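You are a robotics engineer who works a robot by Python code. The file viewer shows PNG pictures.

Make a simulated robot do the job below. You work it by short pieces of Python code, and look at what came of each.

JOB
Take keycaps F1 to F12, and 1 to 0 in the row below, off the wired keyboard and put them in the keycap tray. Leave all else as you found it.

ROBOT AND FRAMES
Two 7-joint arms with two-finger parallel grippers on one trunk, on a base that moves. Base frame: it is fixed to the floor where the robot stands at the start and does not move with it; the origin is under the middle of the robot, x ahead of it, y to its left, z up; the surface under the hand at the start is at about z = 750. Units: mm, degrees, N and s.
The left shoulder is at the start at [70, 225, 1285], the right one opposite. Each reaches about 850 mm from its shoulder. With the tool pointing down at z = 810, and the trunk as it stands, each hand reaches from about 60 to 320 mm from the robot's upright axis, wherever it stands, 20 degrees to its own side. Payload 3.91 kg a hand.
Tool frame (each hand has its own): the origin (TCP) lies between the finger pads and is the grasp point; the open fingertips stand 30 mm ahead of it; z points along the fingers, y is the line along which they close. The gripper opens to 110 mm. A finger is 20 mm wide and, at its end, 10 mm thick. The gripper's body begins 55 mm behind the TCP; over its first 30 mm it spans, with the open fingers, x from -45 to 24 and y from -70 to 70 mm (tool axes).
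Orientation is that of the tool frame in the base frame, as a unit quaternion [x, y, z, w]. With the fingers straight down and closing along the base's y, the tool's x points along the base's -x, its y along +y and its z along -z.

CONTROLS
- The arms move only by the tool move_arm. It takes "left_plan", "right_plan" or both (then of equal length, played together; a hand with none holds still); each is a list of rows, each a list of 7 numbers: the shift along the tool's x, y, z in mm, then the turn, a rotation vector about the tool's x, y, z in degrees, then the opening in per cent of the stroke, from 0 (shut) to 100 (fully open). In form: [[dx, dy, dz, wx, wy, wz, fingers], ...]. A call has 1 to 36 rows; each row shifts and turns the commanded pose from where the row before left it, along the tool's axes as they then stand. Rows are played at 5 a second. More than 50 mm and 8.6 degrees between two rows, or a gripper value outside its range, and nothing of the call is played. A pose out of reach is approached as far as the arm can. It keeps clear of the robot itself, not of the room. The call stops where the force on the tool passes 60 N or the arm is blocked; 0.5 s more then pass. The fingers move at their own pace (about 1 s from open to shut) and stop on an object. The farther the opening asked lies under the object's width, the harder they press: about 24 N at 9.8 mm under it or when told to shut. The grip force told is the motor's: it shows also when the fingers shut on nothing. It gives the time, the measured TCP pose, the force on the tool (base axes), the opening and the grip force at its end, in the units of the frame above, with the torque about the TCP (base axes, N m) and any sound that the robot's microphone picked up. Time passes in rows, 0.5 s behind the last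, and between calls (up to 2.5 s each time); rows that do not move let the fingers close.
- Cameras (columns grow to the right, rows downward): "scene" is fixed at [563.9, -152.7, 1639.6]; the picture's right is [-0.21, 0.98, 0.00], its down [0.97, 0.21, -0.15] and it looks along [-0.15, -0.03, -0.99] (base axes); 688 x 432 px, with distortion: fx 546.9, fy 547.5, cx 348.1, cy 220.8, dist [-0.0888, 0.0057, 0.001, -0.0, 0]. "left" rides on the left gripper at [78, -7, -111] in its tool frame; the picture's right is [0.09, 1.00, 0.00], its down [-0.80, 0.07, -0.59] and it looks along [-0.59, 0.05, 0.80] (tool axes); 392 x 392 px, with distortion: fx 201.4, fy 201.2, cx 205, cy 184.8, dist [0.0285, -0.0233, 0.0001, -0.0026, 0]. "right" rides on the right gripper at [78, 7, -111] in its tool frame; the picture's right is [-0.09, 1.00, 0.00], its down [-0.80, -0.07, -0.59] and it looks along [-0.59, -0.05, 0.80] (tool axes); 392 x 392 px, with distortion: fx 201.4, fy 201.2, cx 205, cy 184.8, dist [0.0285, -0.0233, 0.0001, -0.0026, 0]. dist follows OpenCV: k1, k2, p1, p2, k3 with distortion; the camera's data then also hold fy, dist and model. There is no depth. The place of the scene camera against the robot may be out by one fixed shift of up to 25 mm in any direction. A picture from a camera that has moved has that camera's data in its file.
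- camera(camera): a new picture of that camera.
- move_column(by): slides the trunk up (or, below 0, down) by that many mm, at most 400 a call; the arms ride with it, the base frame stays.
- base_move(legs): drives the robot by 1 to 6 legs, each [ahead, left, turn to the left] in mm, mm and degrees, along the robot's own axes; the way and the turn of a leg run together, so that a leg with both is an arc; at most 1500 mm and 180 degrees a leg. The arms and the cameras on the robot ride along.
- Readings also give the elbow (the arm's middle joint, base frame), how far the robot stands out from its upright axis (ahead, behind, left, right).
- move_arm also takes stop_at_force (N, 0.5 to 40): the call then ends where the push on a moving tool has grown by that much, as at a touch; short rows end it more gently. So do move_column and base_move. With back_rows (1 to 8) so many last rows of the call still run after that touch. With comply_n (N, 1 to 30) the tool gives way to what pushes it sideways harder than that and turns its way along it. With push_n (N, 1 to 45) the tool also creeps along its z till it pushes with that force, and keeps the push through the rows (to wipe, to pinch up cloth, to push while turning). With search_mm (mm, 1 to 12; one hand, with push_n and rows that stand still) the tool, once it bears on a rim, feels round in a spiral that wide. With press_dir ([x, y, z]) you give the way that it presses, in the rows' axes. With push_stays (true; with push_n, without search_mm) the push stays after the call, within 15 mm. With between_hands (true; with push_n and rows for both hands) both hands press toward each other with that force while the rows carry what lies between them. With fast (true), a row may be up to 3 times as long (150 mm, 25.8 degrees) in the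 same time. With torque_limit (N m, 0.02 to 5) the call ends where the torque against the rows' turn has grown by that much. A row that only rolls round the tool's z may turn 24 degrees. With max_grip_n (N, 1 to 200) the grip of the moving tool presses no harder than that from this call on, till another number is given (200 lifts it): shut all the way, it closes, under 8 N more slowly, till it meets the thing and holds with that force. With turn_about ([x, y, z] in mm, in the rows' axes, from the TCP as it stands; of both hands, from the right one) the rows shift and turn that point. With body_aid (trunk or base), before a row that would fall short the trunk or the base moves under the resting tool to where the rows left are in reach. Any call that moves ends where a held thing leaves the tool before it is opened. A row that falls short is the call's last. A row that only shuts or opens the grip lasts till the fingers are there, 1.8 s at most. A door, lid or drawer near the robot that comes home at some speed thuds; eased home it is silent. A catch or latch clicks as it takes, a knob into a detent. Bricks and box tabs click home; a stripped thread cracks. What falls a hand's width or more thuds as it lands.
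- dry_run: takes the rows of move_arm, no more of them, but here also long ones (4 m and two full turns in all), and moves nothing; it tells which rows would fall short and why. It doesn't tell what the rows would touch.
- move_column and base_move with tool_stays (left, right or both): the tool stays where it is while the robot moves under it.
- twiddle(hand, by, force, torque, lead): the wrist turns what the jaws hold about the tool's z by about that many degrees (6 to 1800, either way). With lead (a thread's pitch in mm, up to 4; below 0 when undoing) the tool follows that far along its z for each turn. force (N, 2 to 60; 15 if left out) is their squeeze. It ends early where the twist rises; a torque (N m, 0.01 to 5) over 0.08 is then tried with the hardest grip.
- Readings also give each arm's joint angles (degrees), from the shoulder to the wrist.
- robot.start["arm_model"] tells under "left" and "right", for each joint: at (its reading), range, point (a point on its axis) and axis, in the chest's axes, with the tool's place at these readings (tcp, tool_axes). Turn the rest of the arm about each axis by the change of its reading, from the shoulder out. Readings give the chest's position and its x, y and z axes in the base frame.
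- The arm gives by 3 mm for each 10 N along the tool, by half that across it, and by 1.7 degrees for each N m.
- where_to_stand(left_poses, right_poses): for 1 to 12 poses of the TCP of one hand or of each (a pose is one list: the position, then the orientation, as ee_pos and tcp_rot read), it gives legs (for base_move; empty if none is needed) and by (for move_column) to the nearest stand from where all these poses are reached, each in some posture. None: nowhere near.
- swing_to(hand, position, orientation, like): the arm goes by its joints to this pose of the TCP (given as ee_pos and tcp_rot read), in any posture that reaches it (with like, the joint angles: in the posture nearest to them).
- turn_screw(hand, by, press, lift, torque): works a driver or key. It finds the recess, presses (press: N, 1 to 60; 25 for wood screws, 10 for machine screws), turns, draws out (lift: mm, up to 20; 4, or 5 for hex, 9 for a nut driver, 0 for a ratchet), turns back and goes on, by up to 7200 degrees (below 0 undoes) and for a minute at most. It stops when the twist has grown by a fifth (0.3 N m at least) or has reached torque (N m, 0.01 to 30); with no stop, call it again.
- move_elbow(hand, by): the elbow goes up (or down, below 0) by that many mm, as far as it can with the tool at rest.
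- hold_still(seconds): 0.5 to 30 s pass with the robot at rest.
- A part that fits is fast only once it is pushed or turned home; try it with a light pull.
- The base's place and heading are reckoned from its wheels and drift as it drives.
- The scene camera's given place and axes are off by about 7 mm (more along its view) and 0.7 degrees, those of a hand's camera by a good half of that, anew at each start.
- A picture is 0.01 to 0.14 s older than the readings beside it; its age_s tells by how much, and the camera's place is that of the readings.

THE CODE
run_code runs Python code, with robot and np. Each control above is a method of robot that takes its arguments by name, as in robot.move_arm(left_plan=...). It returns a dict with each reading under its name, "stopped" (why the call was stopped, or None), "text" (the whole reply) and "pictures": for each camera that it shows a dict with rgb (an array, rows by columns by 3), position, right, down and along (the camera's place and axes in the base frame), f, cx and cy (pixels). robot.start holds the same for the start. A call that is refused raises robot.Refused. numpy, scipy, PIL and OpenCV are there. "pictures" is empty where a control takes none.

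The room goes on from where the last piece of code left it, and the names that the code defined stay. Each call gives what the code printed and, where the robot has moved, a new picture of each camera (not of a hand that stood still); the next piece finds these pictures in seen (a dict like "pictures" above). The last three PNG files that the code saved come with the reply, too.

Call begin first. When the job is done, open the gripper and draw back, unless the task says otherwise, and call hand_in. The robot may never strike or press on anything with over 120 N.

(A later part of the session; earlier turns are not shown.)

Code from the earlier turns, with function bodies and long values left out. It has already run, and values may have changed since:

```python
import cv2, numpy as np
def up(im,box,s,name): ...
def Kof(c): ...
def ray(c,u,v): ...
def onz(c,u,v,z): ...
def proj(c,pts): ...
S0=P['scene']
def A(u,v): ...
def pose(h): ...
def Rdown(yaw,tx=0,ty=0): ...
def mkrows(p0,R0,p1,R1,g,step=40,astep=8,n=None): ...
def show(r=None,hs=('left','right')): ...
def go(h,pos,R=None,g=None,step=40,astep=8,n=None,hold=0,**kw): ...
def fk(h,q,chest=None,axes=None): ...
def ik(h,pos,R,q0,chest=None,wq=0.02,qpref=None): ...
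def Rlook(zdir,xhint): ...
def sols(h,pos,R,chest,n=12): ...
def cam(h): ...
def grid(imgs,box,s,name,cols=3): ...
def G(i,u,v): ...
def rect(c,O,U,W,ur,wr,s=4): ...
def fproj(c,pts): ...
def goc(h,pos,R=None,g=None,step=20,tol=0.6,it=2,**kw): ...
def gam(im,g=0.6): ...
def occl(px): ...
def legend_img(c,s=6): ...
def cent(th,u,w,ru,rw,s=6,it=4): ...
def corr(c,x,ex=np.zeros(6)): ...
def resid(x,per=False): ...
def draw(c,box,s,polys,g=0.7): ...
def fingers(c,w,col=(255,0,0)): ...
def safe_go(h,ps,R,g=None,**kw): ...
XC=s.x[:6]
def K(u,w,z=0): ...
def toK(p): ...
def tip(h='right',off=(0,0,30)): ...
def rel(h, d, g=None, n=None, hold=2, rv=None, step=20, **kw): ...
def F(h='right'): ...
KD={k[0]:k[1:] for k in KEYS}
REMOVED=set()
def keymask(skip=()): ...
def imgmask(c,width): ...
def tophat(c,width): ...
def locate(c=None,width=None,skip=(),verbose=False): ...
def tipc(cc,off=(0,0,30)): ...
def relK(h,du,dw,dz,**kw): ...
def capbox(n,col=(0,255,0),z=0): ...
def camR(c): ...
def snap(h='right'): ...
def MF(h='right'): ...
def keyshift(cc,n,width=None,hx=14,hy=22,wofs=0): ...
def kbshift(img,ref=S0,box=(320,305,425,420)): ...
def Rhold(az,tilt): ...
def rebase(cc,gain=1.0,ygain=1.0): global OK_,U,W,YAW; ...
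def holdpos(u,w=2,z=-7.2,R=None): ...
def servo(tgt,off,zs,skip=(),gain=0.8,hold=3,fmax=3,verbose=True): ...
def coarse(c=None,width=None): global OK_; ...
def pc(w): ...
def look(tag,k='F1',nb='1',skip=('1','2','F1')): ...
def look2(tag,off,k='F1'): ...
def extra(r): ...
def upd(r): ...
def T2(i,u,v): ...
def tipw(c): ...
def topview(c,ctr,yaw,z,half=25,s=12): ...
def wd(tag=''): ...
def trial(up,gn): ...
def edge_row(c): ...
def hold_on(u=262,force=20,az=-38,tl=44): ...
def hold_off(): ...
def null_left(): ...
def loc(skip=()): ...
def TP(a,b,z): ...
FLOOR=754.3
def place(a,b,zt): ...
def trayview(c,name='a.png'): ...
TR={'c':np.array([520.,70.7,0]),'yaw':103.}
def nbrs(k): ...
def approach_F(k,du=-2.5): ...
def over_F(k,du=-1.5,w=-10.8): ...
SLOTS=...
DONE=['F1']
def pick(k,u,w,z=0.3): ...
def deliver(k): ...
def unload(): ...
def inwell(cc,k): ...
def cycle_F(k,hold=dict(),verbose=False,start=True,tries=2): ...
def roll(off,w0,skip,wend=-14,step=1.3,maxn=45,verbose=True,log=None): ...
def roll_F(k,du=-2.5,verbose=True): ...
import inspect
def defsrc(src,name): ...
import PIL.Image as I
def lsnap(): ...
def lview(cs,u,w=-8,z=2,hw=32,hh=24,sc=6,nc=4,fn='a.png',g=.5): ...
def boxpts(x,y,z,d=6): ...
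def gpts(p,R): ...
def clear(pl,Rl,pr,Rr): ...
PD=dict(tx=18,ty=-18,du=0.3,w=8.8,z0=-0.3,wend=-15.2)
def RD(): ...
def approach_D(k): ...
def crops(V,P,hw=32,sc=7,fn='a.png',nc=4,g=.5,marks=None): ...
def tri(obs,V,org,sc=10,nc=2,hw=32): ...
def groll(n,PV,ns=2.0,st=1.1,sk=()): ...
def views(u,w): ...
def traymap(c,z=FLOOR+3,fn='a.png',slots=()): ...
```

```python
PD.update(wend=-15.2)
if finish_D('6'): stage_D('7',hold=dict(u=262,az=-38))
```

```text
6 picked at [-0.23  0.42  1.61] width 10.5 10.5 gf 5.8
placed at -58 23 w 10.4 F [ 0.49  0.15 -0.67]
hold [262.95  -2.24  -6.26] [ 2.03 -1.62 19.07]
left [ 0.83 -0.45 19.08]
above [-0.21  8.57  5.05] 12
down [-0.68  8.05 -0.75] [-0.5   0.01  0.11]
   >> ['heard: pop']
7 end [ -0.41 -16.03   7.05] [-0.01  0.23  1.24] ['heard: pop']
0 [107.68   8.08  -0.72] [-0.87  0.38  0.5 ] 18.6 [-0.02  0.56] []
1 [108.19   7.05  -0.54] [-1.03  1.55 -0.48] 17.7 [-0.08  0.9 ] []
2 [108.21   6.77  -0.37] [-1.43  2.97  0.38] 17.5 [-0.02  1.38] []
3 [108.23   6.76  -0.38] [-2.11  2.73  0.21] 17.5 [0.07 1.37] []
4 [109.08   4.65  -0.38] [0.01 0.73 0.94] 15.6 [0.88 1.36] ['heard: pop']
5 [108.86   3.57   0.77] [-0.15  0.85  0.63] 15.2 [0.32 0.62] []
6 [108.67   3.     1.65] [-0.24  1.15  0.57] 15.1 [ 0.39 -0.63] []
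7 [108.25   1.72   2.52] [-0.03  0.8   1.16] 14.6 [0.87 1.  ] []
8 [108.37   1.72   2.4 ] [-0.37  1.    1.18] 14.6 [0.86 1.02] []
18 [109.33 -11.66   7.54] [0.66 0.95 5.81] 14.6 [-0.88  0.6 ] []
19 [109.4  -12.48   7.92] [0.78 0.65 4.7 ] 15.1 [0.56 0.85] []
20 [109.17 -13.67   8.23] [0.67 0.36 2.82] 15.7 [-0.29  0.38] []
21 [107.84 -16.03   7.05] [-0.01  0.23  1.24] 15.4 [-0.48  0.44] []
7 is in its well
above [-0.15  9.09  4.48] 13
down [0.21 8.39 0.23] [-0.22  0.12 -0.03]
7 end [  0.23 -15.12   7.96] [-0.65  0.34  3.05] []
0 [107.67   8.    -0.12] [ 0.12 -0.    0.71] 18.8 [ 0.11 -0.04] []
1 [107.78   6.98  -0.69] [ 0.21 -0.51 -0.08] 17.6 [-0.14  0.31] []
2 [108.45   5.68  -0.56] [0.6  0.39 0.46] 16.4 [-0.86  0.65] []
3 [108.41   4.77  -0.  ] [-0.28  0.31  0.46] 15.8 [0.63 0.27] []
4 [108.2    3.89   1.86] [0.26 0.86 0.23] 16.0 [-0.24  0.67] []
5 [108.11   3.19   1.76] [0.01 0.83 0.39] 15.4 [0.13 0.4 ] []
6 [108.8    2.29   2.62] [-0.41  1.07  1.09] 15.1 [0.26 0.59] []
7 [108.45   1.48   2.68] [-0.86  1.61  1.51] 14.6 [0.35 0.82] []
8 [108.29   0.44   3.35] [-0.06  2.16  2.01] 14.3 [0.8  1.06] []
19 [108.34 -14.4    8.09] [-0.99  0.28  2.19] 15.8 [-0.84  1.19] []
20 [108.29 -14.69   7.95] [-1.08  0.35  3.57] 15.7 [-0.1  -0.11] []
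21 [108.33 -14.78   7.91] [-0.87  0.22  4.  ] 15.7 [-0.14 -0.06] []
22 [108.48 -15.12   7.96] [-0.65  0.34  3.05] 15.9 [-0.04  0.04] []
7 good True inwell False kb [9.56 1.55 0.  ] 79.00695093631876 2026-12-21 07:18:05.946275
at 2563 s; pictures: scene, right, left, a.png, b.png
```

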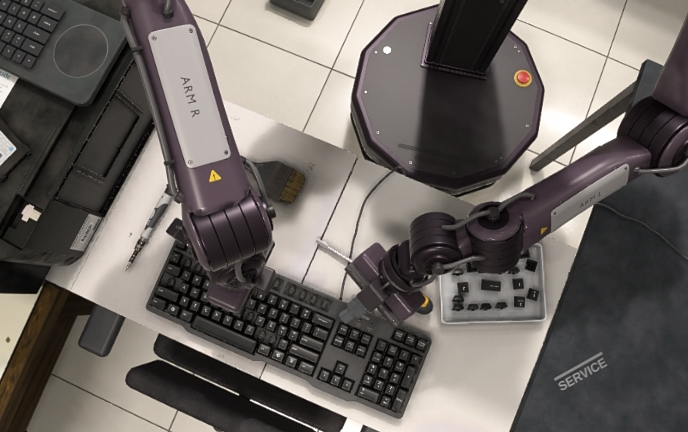

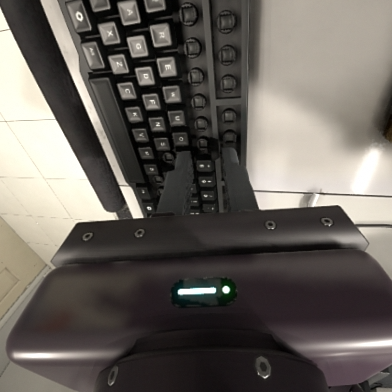

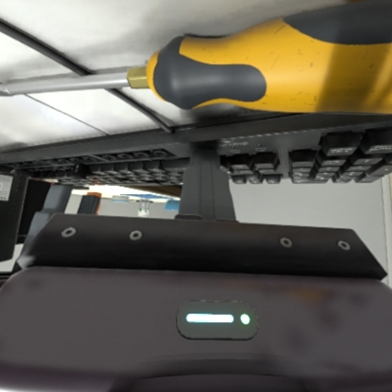

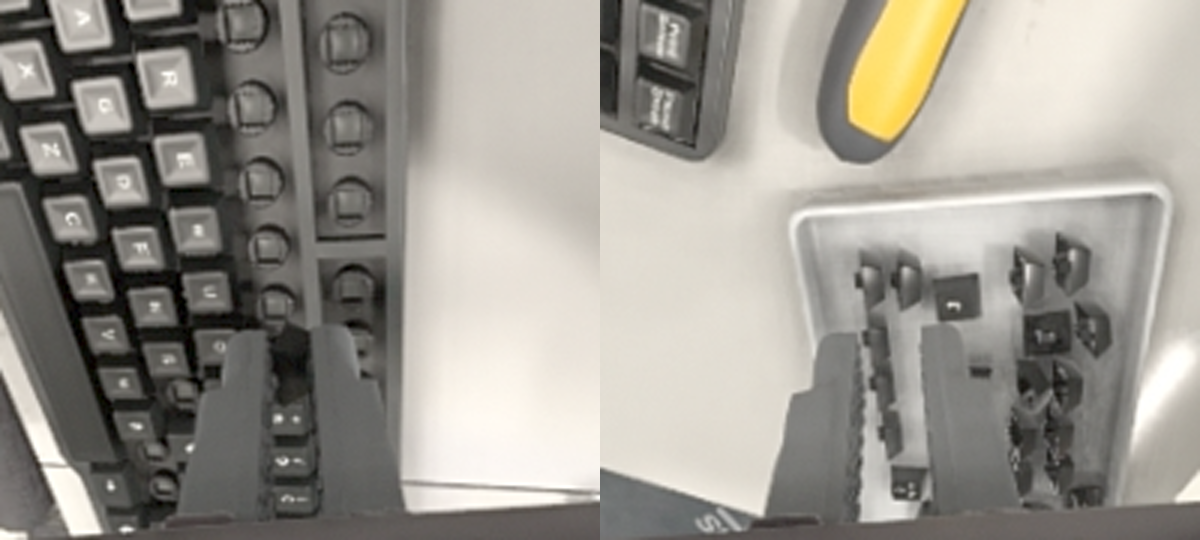

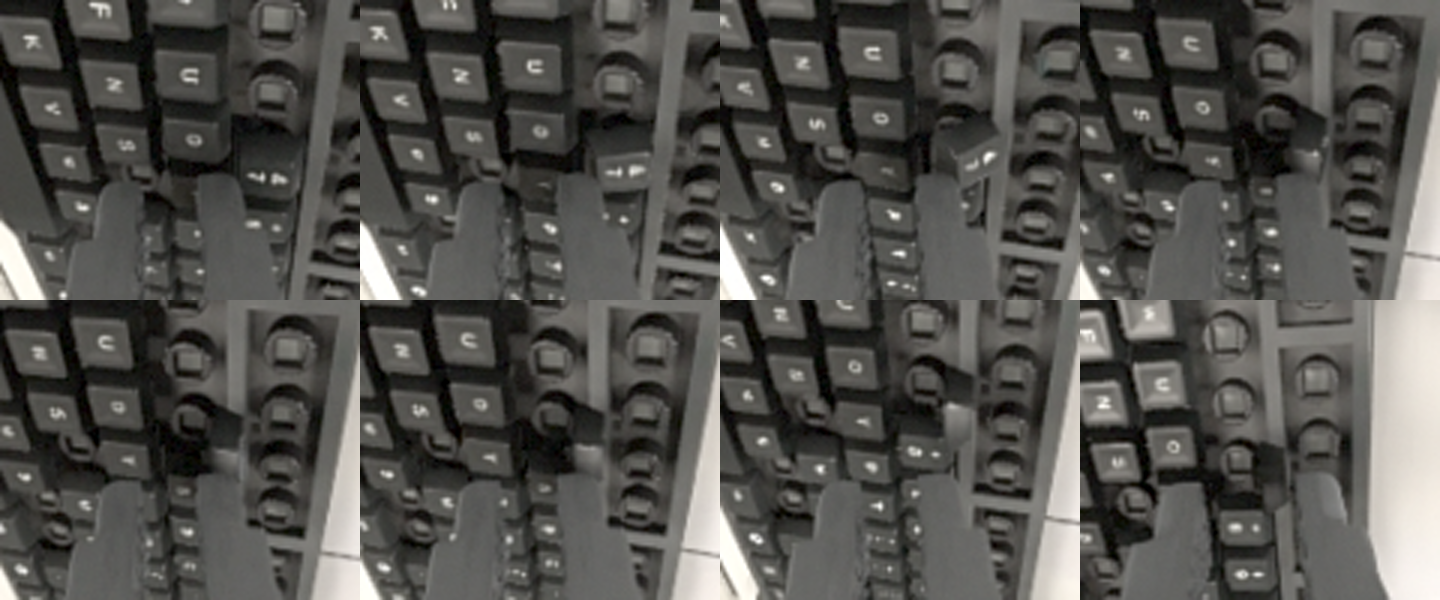

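```python
SLOTS[18:]=[(-25,22,1),(25,20,1),(-2,24,1),(-66,3,1)]
if finish_D('7'): stage_D('8',hold=dict(u=278,az=-38))
```

```text
7 picked at [-0.34  0.35  0.26] width 10.0 10.0 gf 4.9
placed at -25 22 w 10.0 F [ 0.5   0.25 -0.34]
hold [279.12  -3.45  -6.28] [ 3.74 -2.33 19.77]
left [ 0.61 -0.2  17.33]
above [-0.14  9.52  5.45] 11
   >> ['heard: click']
down [ 0.44  8.73 -0.48] [-0.49 -0.53  0.44]
   >> ['heard: pop']
8 end [  0.18 -15.49   8.05] [-0.42  0.41  2.62] ['heard: pop']
0 [127.78   8.86  -0.64] [-0.33 -0.22  0.75] 19.4 [0.27 0.73] []
1 [127.8    8.81   0.05] [-0.55 -0.38  0.06] 19.6 [0.11 0.03] []
2 [127.71   7.38  -0.38] [-0.2  -0.43  0.04] 18.1 [0.68 0.84] []
3 [127.72   7.04  -0.01] [-0.09  1.47 -0.15] 17.9 [0.82 0.86] []
4 [127.73   5.14  -0.8 ] [-0.04  1.1   0.52] 15.9 [0.6  0.01] ['heard: pop']
5 [127.29   5.03  -0.19] [0.08 0.27 0.35] 16.0 [0.26 0.19] []
6 [127.38   3.77   0.82] [-0.02  0.84  0.86] 15.4 [0.94 0.53] []
7 [127.33   2.9    1.58] [-0.14  1.35  0.95] 15.0 [ 1.53 -0.01] []
8 [127.52   0.8    3.22] [-0.74  2.11  1.9 ] 14.4 [0.61 1.17] []
18 [128.04 -11.17   8.07] [-0.91  0.01  2.8 ] 15.1 [0.41 0.85] []
19 [127.5  -12.47   8.07] [-1.11 -0.2   3.73] 15.3 [0.76 0.13] []
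20 [127.85 -13.8    7.93] [-1.15  0.22  3.7 ] 15.4 [-0.5   0.44] []
21 [127.48 -15.49   8.05] [-0.42  0.41  2.62] 16.1 [0.02 1.  ] []
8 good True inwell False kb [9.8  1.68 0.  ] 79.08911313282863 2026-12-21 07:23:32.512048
at 2641 s; pictures: scene, right, left, a.png, b.png
```

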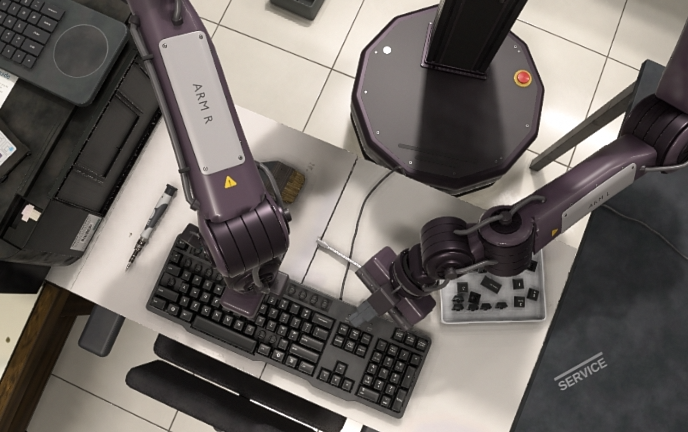

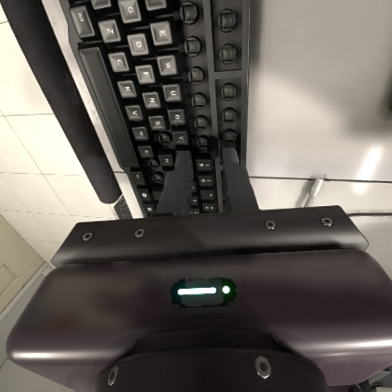

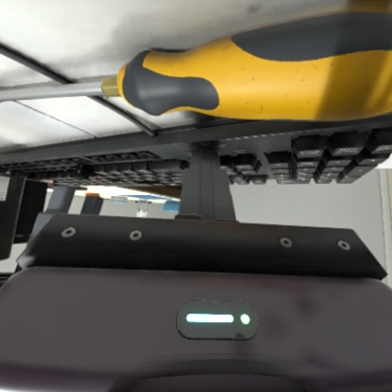

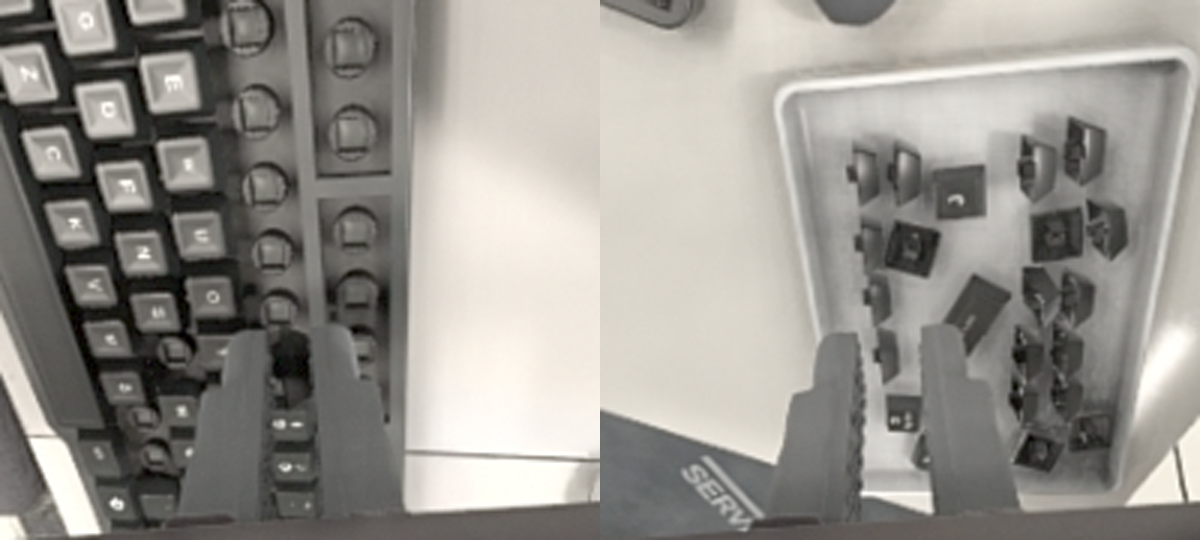

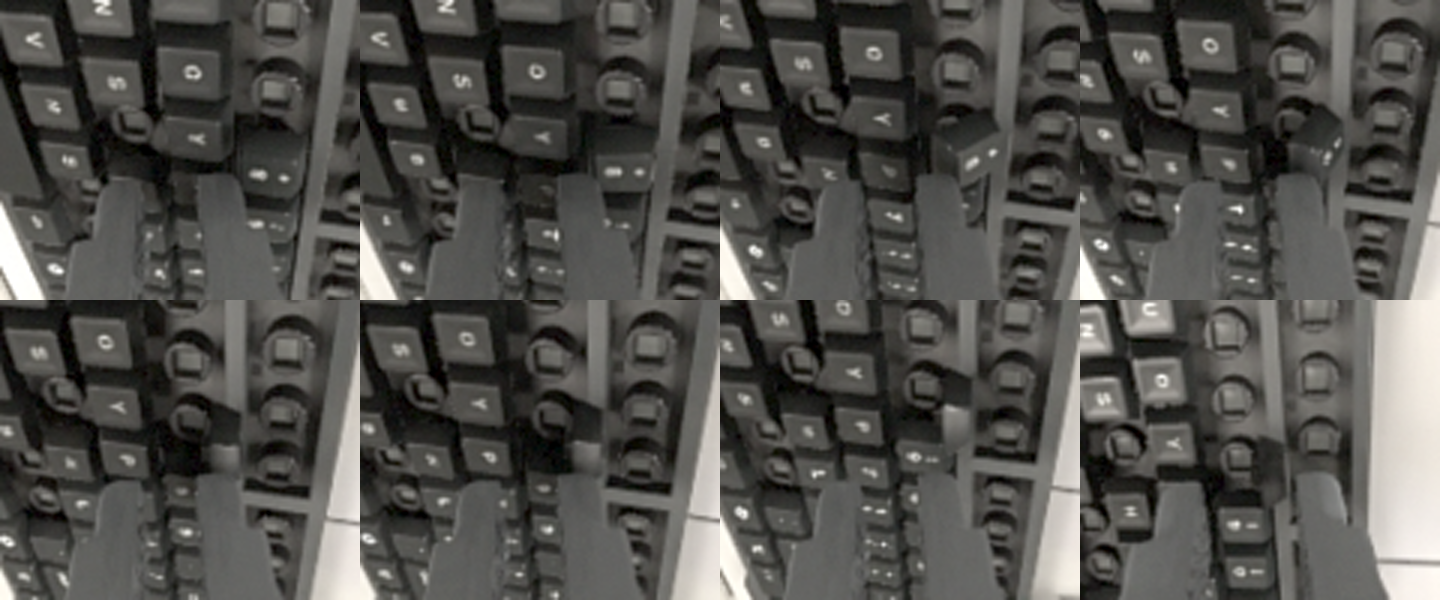

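```python
ok,c=pick('8',KD['8'][0]-1,14.9,z=1.3)
if ok:
    relK('right',0,0,40,n=3,hold=0); hold_off()
    go('right',[545,-110,865],Rdown(90,6),step=40,hold=0)
    r=go('right',TP(35,0,885),Rdown(103,6),step=40,hold=3); print(r['right_gripper_width'])
    cT=corr(snap(),XC); traymap(cT)
    t=np.radians(TR['yaw']); A_=np.array([np.cos(t),np.sin(t),0]); B_=np.array([np.sin(t),-np.cos(t),0])
    I.fromarray(cv2.resize(S0['rgb'][235:335,430:555],None,fx=7,fy=7,interpolation=cv2.INTER_CUBIC)).save('b.png')
```

```text
8 picked at [0.45 0.12 3.02] width 10.4 10.4 gf 5.0
10.4
at 2659 s; pictures: scene, right, left, a.png, b.png
```

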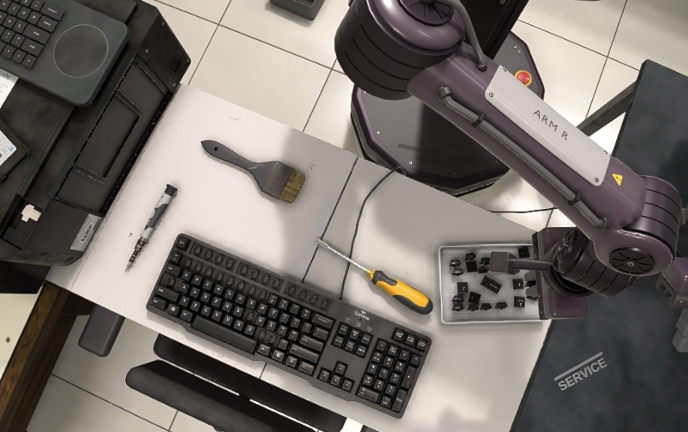

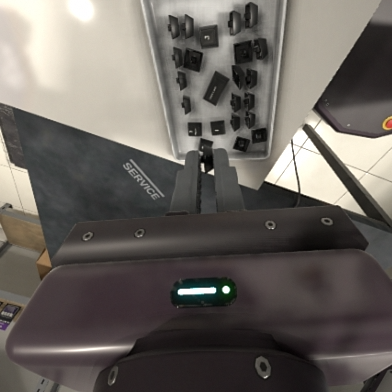

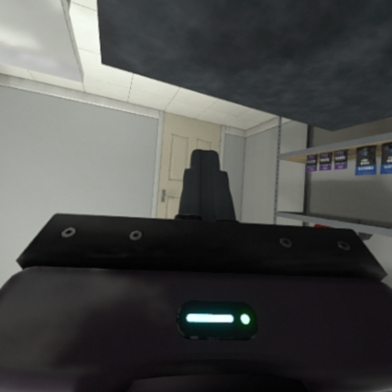

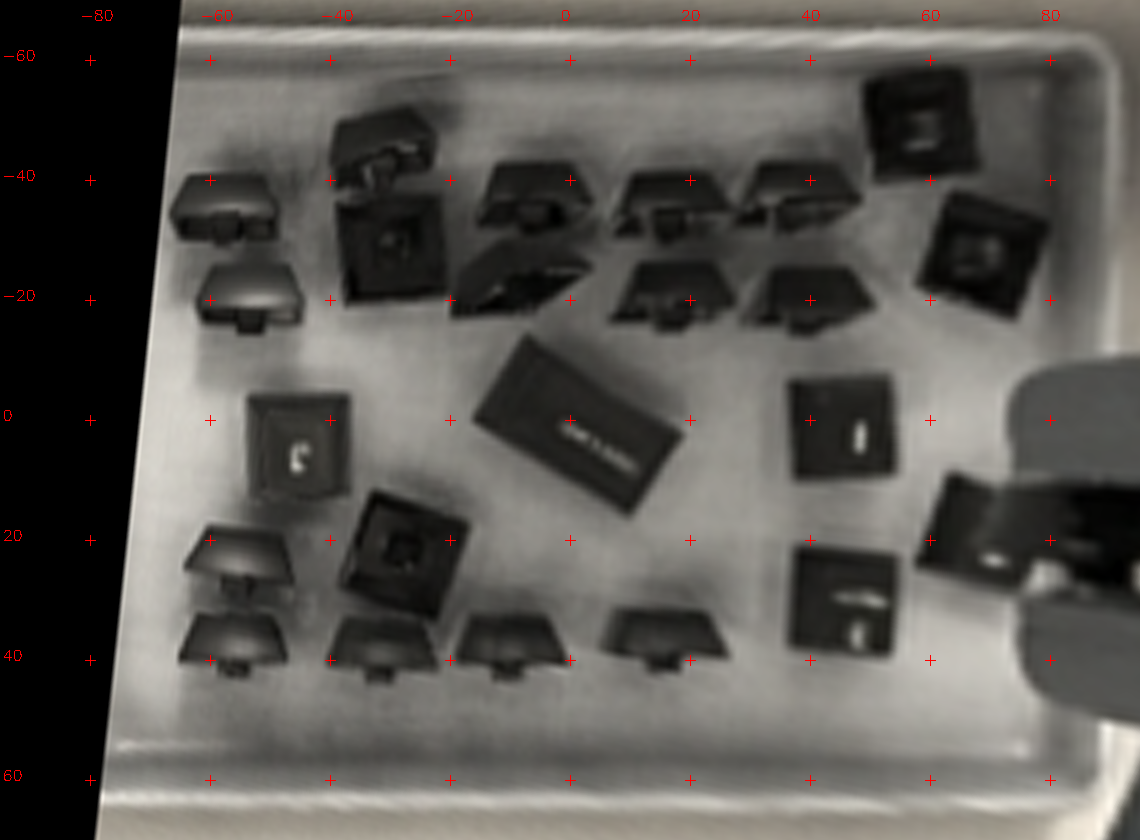

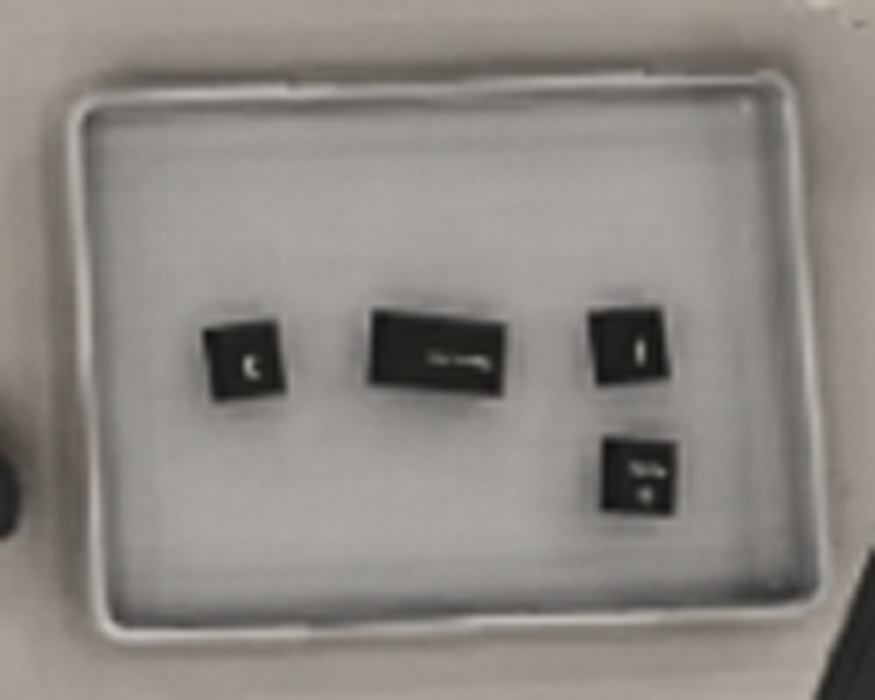

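```python
defsrc('''def tab(p): 
    d=p-TP(0,0,FLOOR); return np.array([d@A_,d@B_,d[2]])
def ttip():
    c=snap(); return tab(c['tcp'][0]+c['tcp'][1].apply([0,0,30]))
def place2(a,b,zt,tx=8,ty=0,op=4):
    R=Rdown(TR['yaw'],tx,ty)
    go('right',TP(a,b,805)-R.apply([0,0,30]),R,step=25,hold=1)
    go('right',TP(a,b,FLOOR+30)-R.apply([0,0,30]),R,step=10,hold=1)
    for z in (24,19,15.5,zt):
        if z<zt: continue
        t=ttip(); e=np.array([a,b,z])-t
        r=rel('right',0.7*e[0]*A_+0.7*e[1]*B_+[0,0,e[2]],step=2,hold=2)
        if np.linalg.norm(MF())>1.2: print('touch'); break
    print('at',ttip(),MF()); w0=r['right_gripper_width']; c0=snap()
    r=rel('right',[0,0,0],g=pc(w0+op),hold=3,max_grip_n=200)
    rel('right',[0,0,16],n=5,hold=0); r=rel('right',[0,0,45],n=3,hold=1)
    return c0
''','place2')
Rp=Rdown(103,8,-3); p0,R0=pose('right')
txt=robot.dry_run(right_plan=mkrows(p0,R0,TP(66,-3,FLOOR+13)-Rp.apply([0,0,30]),Rp,0,30,8,None))['text']; print(txt[:200])
if 'every row' in txt:
    c0=place2(66,-3,13.5,ty=-3); DONE.append('8'); REMOVED.add('8'); traymap(corr(snap(),XC))
```

```text
every row is in reach
at [66.16 -2.38 13.84] [-0.63 -0.07 -0.08]
at 2669 s; pictures: scene, right, a.png
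```

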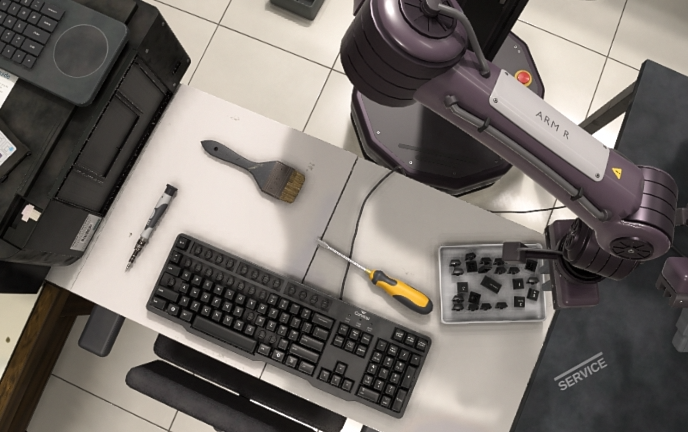

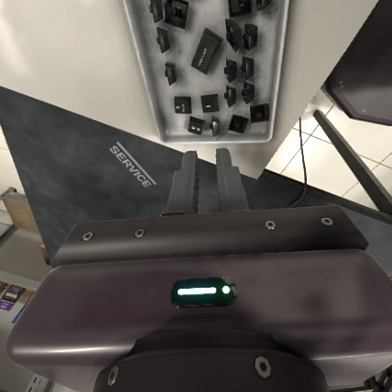

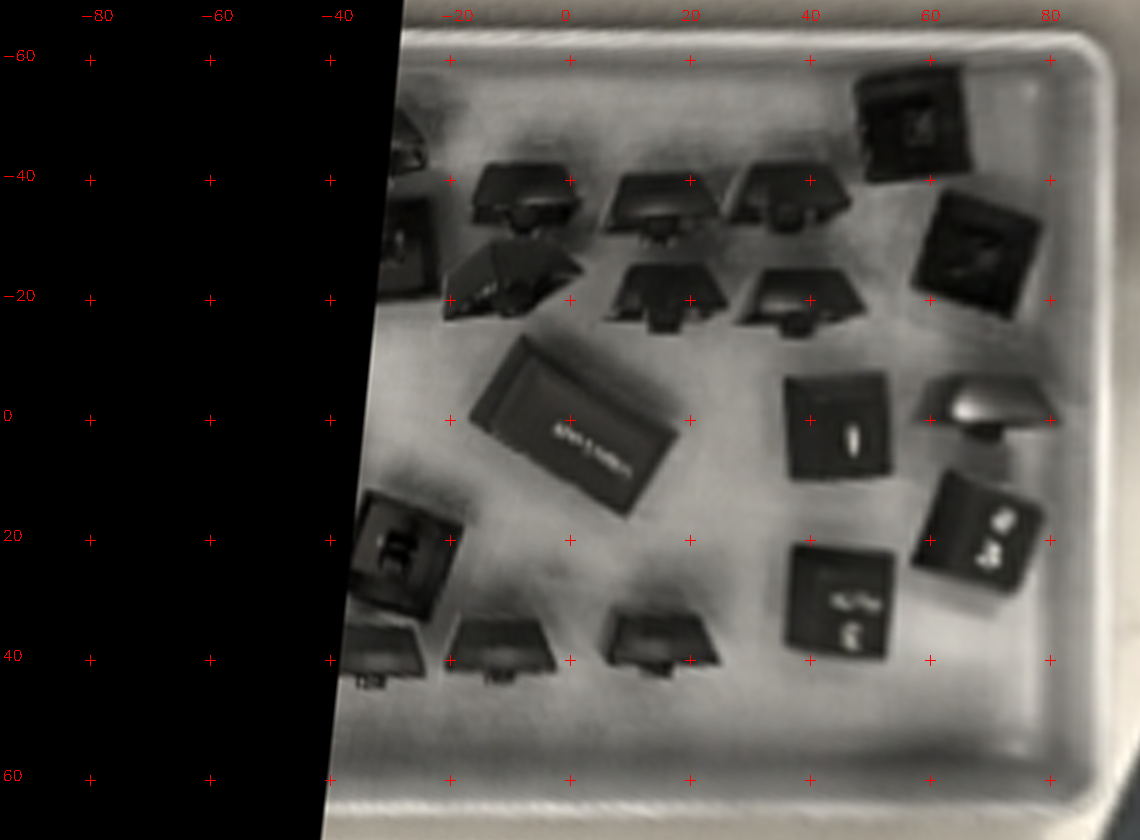

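```python
Rp=Rdown(90,0); p0,R0=pose('right')
rows=mkrows(p0,R0,TP(1,1,FLOOR+9)-Rp.apply([0,0,30]),Rp,0,30,8,None)+[[0,0,0,0,0,-5,0]]*5
txt=robot.dry_run(right_plan=rows)['text']; print(txt[:200])
if 'every row' in txt:
    go('right',TP(1,1,FLOOR+45)-Rp.apply([0,0,30]),Rp,0,step=25,hold=4,max_grip_n=8)
    for z in (30,22,16,12.5):
        t=ttip(); e=np.array([1,1,z])-t
        r=rel('right',0.7*e[0]*A_+0.7*e[1]*B_+[0,0,e[2]],step=3,hold=2); print(ttip(),MF())
        if np.linalg.norm(MF())>1.2: break
    for i in range(10):
        if MF()[2]>1.0: break
        rel('right',[0,0,-0.5],hold=3); print(ttip(),MF())
    grid([gam(snap()['rgb'],.8)],(120,60,300,210),5,'a.png',1)
```

```text
every row is in reach
[ 0.42  1.64 32.4 ] [-0.65 -0.3  -0.3 ]
[ 1.11  0.37 20.75] [0.24 0.14 0.22]
[ 1.04  0.59 16.51] [ 0.14 -0.19  0.34]
[ 0.24  2.58 13.32] [ 0.01 -0.07 -0.04]
[ 0.7   1.04 12.67] [ 0.2  -0.04  0.08]
[ 0.83  1.93 10.98] [0.09 0.16 0.07]
[ 0.82  1.98 10.98] [ 0.13  0.27 -0.07]
[-0.43  2.57 10.9 ] [ 0.01 -0.14  0.02]
[-0.25  2.55  9.71] [-0.4   0.29  0.68]
[-0.22  2.43  9.66] [-0.37  0.3   0.52]
[-0.22  2.48  9.66] [ 0.05 -0.22  0.66]
[ 0.99  2.24 10.01] [-0.75  0.21  2.31]
at 2683 s; pictures: scene, right, a.png
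```

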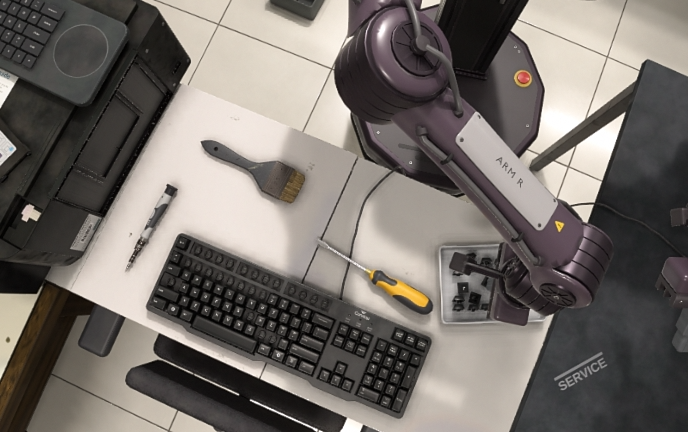

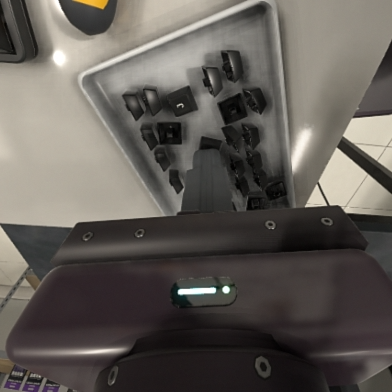

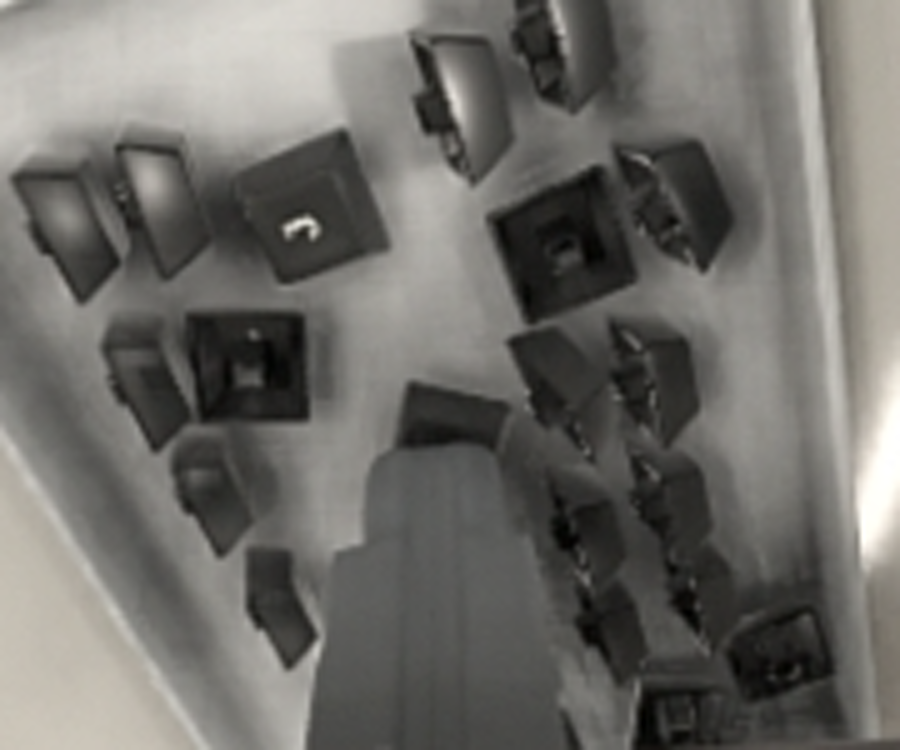

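```python
for i in range(5):
    dz=np.clip(0.3*(1.8-MF()[2]),-0.6,0.5)
    r=upd(robot.move_arm(right_plan=[[0,0,dz/2,0,0,-2.5,0]]*2+[[0,0,0,0,0,0,0]]*2)); print(ttip(),MF())
rel('right',[0,0,5],n=6,hold=0); rel('right',[0,0,25],n=4,hold=0)
go('right',TP(30,0,860),Rdown(103,6),pc(24),step=30,hold=3,max_grip_n=200); traymap(corr(snap(),XC))
```

```text
[ 1.53  2.44 10.44] [-0.6  -0.82  2.8 ]
[0.18 1.29 9.69] [-0.06 -0.19  0.31]
[-0.03  1.93  9.71] [0.9  0.1  2.45]
[0.32 1.66 9.89] [-0.37 -0.63  4.59]
[0.29 0.98 9.45] [-0.58 -0.08  3.02]
at 2691 s; pictures: scene, right, a.png
```

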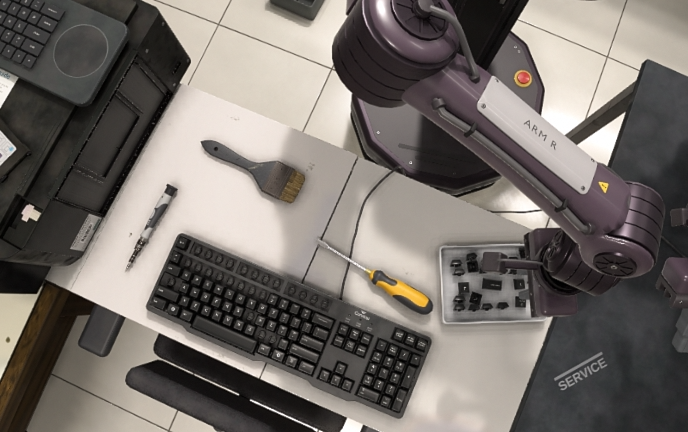

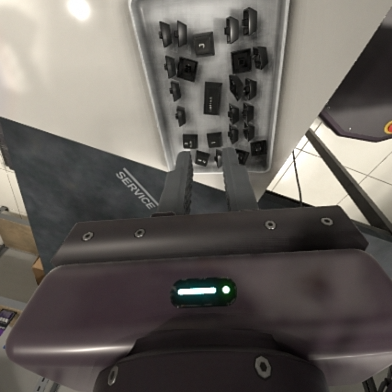

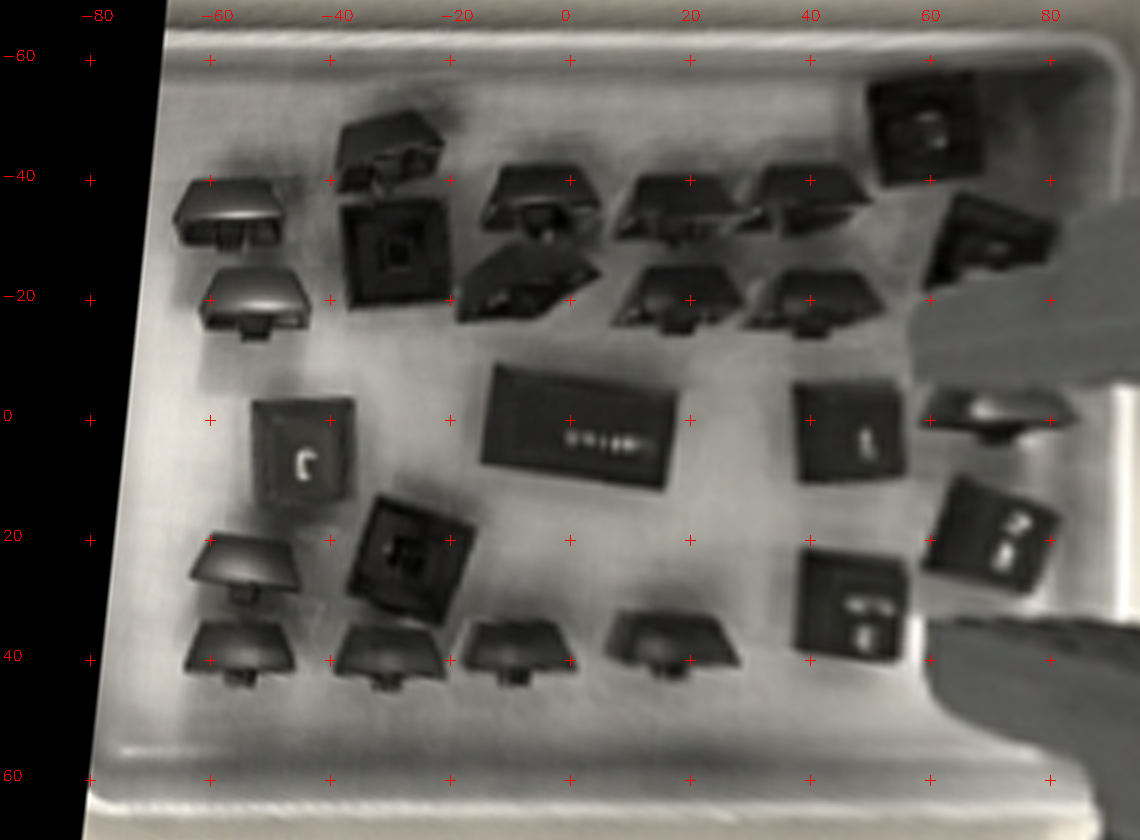

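```python
src=inspect.getsource(roll_D)
a=src.index("    relK('right',0,0,1.7-t[2]"); b=src.index("    print('down'")
src=src[:a]+"""    for j in range(10):
        if t[2]<PD['z0']+0.55: break
        dz=-min(1.5 if t[2]>3 else 0.8,0.8*(t[2]-PD['z0']))
        if t[1]-w>0.9 and t[2]<2: dz=0
        relK('right',0.4*(u-t[0]),0.5*(w-t[1]),dz,hold=2,step=0.6); cc=loc(sk); t=tipc(cc,off)
"""+src[b:]
defsrc(src,'roll_D'); PD.update(w=8.4,z0=-0.4,du=0.0)
go('right',[560,-130,870],Rdown(88,8),step=40,hold=0)
stage_D('9',hold=dict(u=312,az=-50))
```

```text
hold [311.36  -2.04  -6.91] [ 2.55 -6.12 18.92]
left [ 0.18 -0.49 16.52]
above [0.37 8.58 4.2 ] 11
down [0.22 8.09 0.1 ] [ 0.21 -0.35  0.06]
   >> ['heard: pop']
   >> ['heard: click']
9 end [ -0.12 -14.92   8.3 ] [0.75 0.61 3.57] ['heard: pop', 'heard: click']
0 [145.5    7.28  -0.36] [ 0.41 -0.07  0.25] 18.0 [-0.05  0.51] []
1 [145.53   6.98  -0.39] [-1.04  2.25 -0.67] 17.7 [0.52 0.67] []
2 [146.25   4.96   0.7 ] [0.47 0.05 0.63] 16.3 [ 0.01 -0.21] ['heard: pop']
3 [145.74   3.48   0.26] [-0.11  0.66  1.17] 14.8 [ 0.46 -0.66] ['heard: click']
4 [145.38   2.76   0.95] [0.   1.18 0.79] 14.6 [-0.61  0.16] []
5 [146.17   2.12   1.83] [-0.29  1.58  1.06] 14.5 [0.76 0.48] []
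6 [145.89   1.36   2.43] [-0.7   0.9   1.62] 14.3 [ 1.14 -0.17] []
7 [146.11   0.06   3.66] [-0.59  1.66  1.21] 14.2 [ 0.66 -0.83] []
8 [146.23  -1.28   4.74] [0.57 0.99 1.9 ] 14.2 [0.71 0.18] []
16 [146.08 -10.99   7.67] [0.24 0.04 3.85] 14.6 [0.4 0.4] []
17 [146.11 -11.84   7.7 ] [-0.42  0.06  4.17] 14.8 [-0.78  0.95] []
18 [146.17 -13.14   7.74] [0.66 0.62 4.  ] 15.1 [-0.17  0.16] []
19 [145.93 -14.92   8.3 ] [0.75 0.61 3.57] 16.1 [-0.52 -0.38] []
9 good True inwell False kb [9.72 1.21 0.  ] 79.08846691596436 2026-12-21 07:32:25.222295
at 2741 s; pictures: scene, right, left, b.png
```

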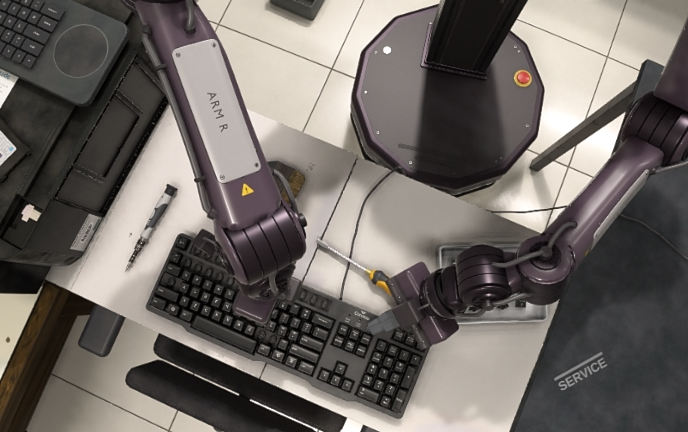

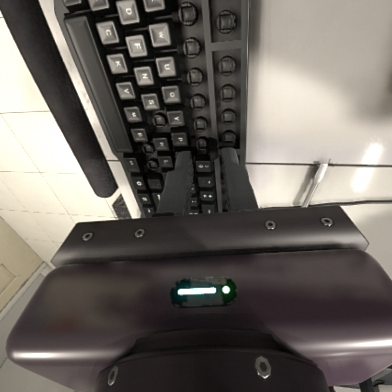

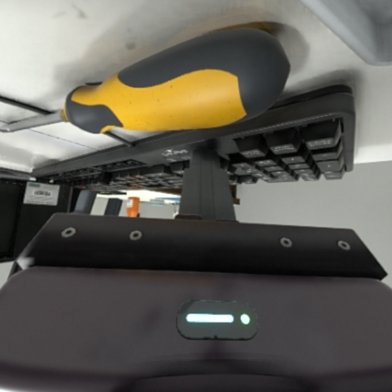

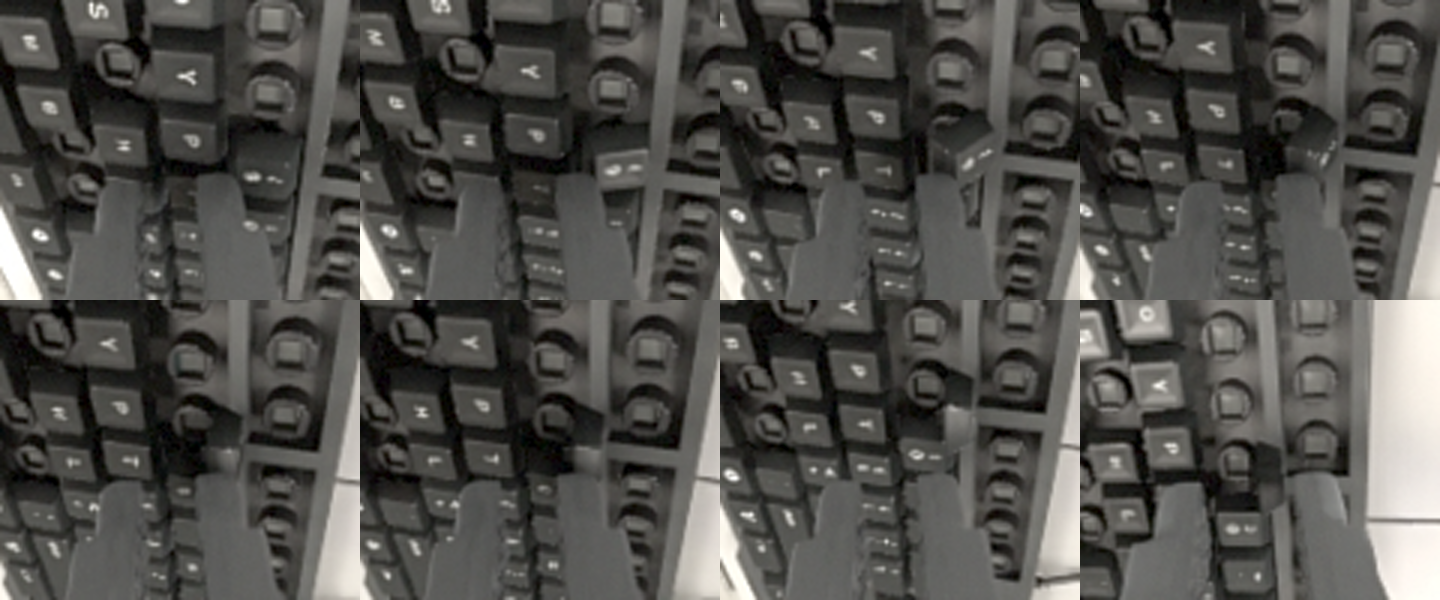

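```python
def finish2(k,a,b,zt=13.5,tx=8,ty=0,du=-1):
    ok,c=pick(k,KD[k][0]+du,14.9,z=1.6)
    if not ok: return False
    relK('right',0,0,40,n=3,hold=0); hold_off()
    go('right',[545,-110,865],Rdown(90,6),step=40,hold=0)
    r=go('right',TP(20,0,860),Rdown(103,6),step=40,hold=1); assert 8.5<r['right_gripper_width']<12
    Rp=Rdown(103,tx,ty); p0,R0=pose('right')
    txt=robot.dry_run(right_plan=mkrows(p0,R0,TP(a,b,FLOOR+zt)-Rp.apply([0,0,30]),Rp,0,30,8,None))['text']; print(txt[:200])
    if 'every row' not in txt: return False
    place2(a,b,zt,tx=tx,ty=ty); DONE.append(k); REMOVED.add(k)
    go('right',TP(38,0,872),Rdown(103,6),step=30,hold=2); traymap(corr(snap(),XC)); return True
print(finish2('9',66.5,38,ty=-3))
```

```text
9 picked at [-0.37  0.19  1.48] width 10.0 10.0 gf 5.2
every row is in reach
at [67.24 38.07 12.77] [0.14 0.51 0.1 ]
True
at 2769 s; pictures: scene, right, left, a.png
```

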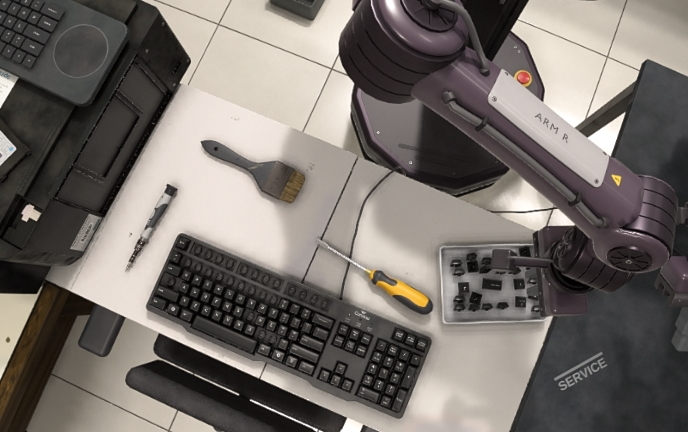

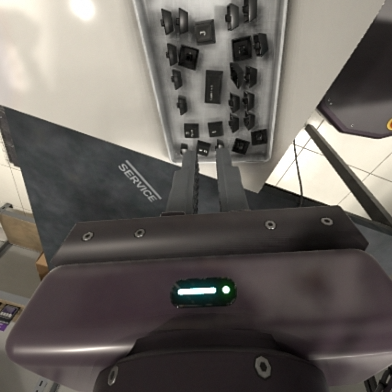

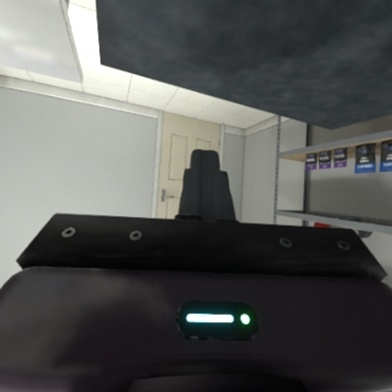

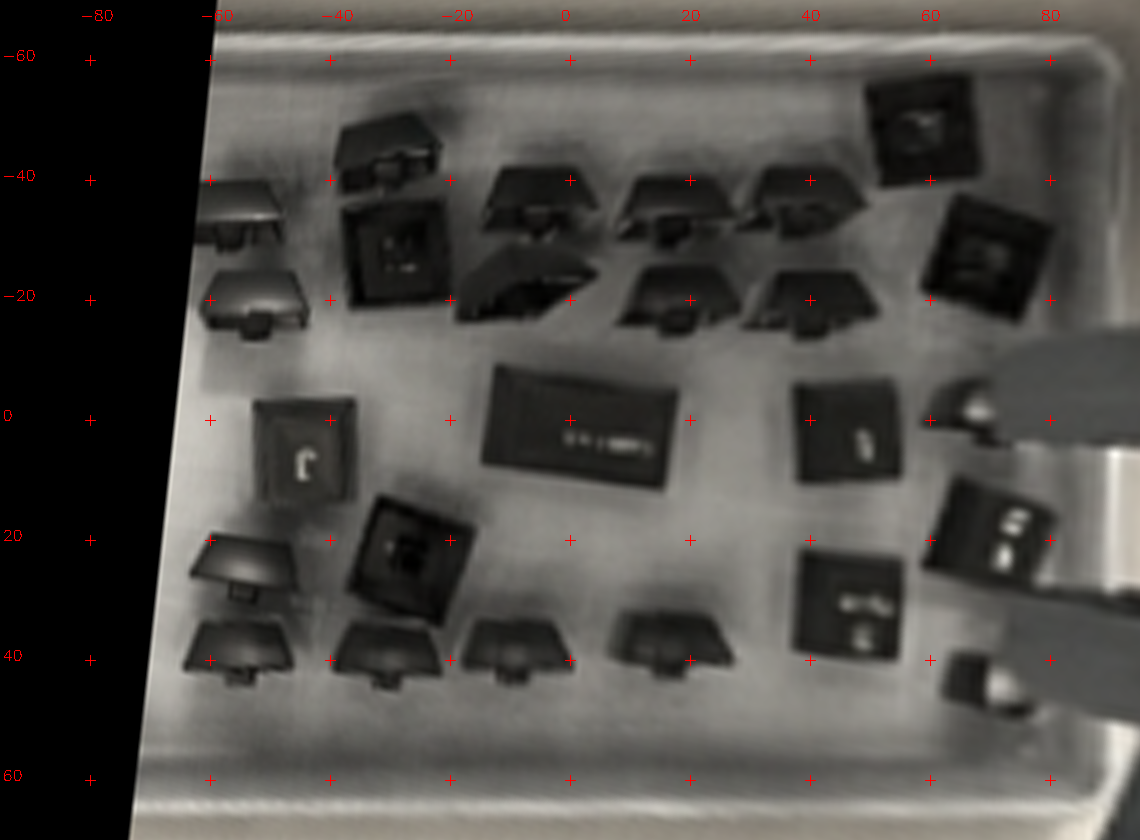

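```python
go('right',[560,-130,870],Rdown(88,8),step=40,hold=0)
stage_D('0',hold=dict(u=316,az=-60))
```

```text
hold [316.96  -0.5   -6.55] [ 2.14 -5.63 19.19]
left [ 0.32 -1.44 18.47]
above [0.48 8.77 3.84] 11
down [ 1.1   8.29 -0.39] [-0.16 -0.1   0.29]
   >> ['heard: pop, click']
0 end [  0.68 -15.04   7.99] [0.25 0.44 4.38] ['heard: pop, click']
0 [164.77   7.11   0.54] [0.2  0.61 0.2 ] 18.2 [ 0.47 -0.61] []
1 [164.78   7.05   0.52] [0.06 0.44 0.6 ] 18.1 [ 0.47 -0.58] []
2 [164.97   7.18   0.23] [-0.58  0.58  0.55] 18.1 [ 0.44 -0.61] []
3 [165.04   6.8   -0.93] [-1.28  2.28  0.57] 17.4 [-0.23 -0.37] []
4 [165.81   4.35   0.1 ] [-0.    0.46  1.25] 15.5 [ 0.69 -0.48] ['heard: pop, click']
5 [165.47   3.04   1.05] [0.06 0.74 1.33] 14.8 [ 0.67 -0.36] []
6 [165.31   2.26   2.  ] [-0.41  0.59  0.91] 14.7 [0.68 0.38] []
7 [165.3    2.44   1.83] [-0.41  0.92  0.93] 14.8 [0.8 0.4] []
8 [166.04   1.6    2.19] [-0.81  2.13  1.36] 14.3 [ 0.33 -0.24] []
18 [165.78 -11.24   7.24] [-0.72  0.53  4.77] 14.2 [-0.26  0.34] []
19 [165.74 -12.28   7.52] [-0.56  0.55  4.84] 14.7 [0.33 1.13] []
20 [165.77 -14.08   7.99] [-0.2   0.43  3.31] 15.6 [0.14 0.53] []
21 [165.78 -15.04   7.99] [0.25 0.44 4.38] 15.9 [0.66 0.17] []
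0 is in its well
above [0.28 8.37 4.47] 11
down [ 0.48  8.12 -0.46] [-0.65 -0.16  0.18]
0 end [  0.67 -15.06   7.66] [1.77 0.82 4.03] []
0 [166.24   6.95  -0.99] [-0.01 -0.12  0.73] 17.5 [-0.29  0.11] []
1 [165.8    6.89  -0.94] [-0.17 -0.8   0.74] 17.4 [-0.38 -0.07] []
2 [165.76   6.88  -0.93] [-0.23  0.14  0.38] 17.4 [-0.4  -0.07] []
3 [165.86   5.65   0.14] [0.24 0.37 0.52] 16.7 [-0.08  0.16] []
4 [165.65   4.87   0.98] [0.03 0.47 0.37] 16.4 [ 0.88 -0.14] []
5 [165.58   4.2    0.79] [-0.09  0.44  0.23] 15.7 [0.23 1.7 ] []
6 [165.9    2.56   1.81] [-0.74  1.56  1.53] 14.9 [0.3 1.1] []
7 [165.66   1.63   2.66] [-0.31  1.59  1.12] 14.7 [-0.41  1.24] []
8 [166.16   0.68   3.77] [-0.44  1.84  1.9 ] 14.8 [-0.13  1.03] []
20 [165.73 -13.6    7.94] [-0.2   0.23  3.4 ] 15.4 [-0.28  0.67] []
21 [165.75 -14.52   7.69] [1.86 0.61 4.14] 15.4 [0.41 1.24] []
22 [165.7  -14.55   7.7 ] [1.18 0.38 4.52] 15.5 [0.37 1.19] []
23 [165.77 -15.06   7.66] [1.77 0.82 4.03] 15.6 [-0.31  0.39] []
0 is in its well
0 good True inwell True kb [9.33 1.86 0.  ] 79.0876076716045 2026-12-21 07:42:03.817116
at 2860 s; pictures: scene, right, left, b.png
```

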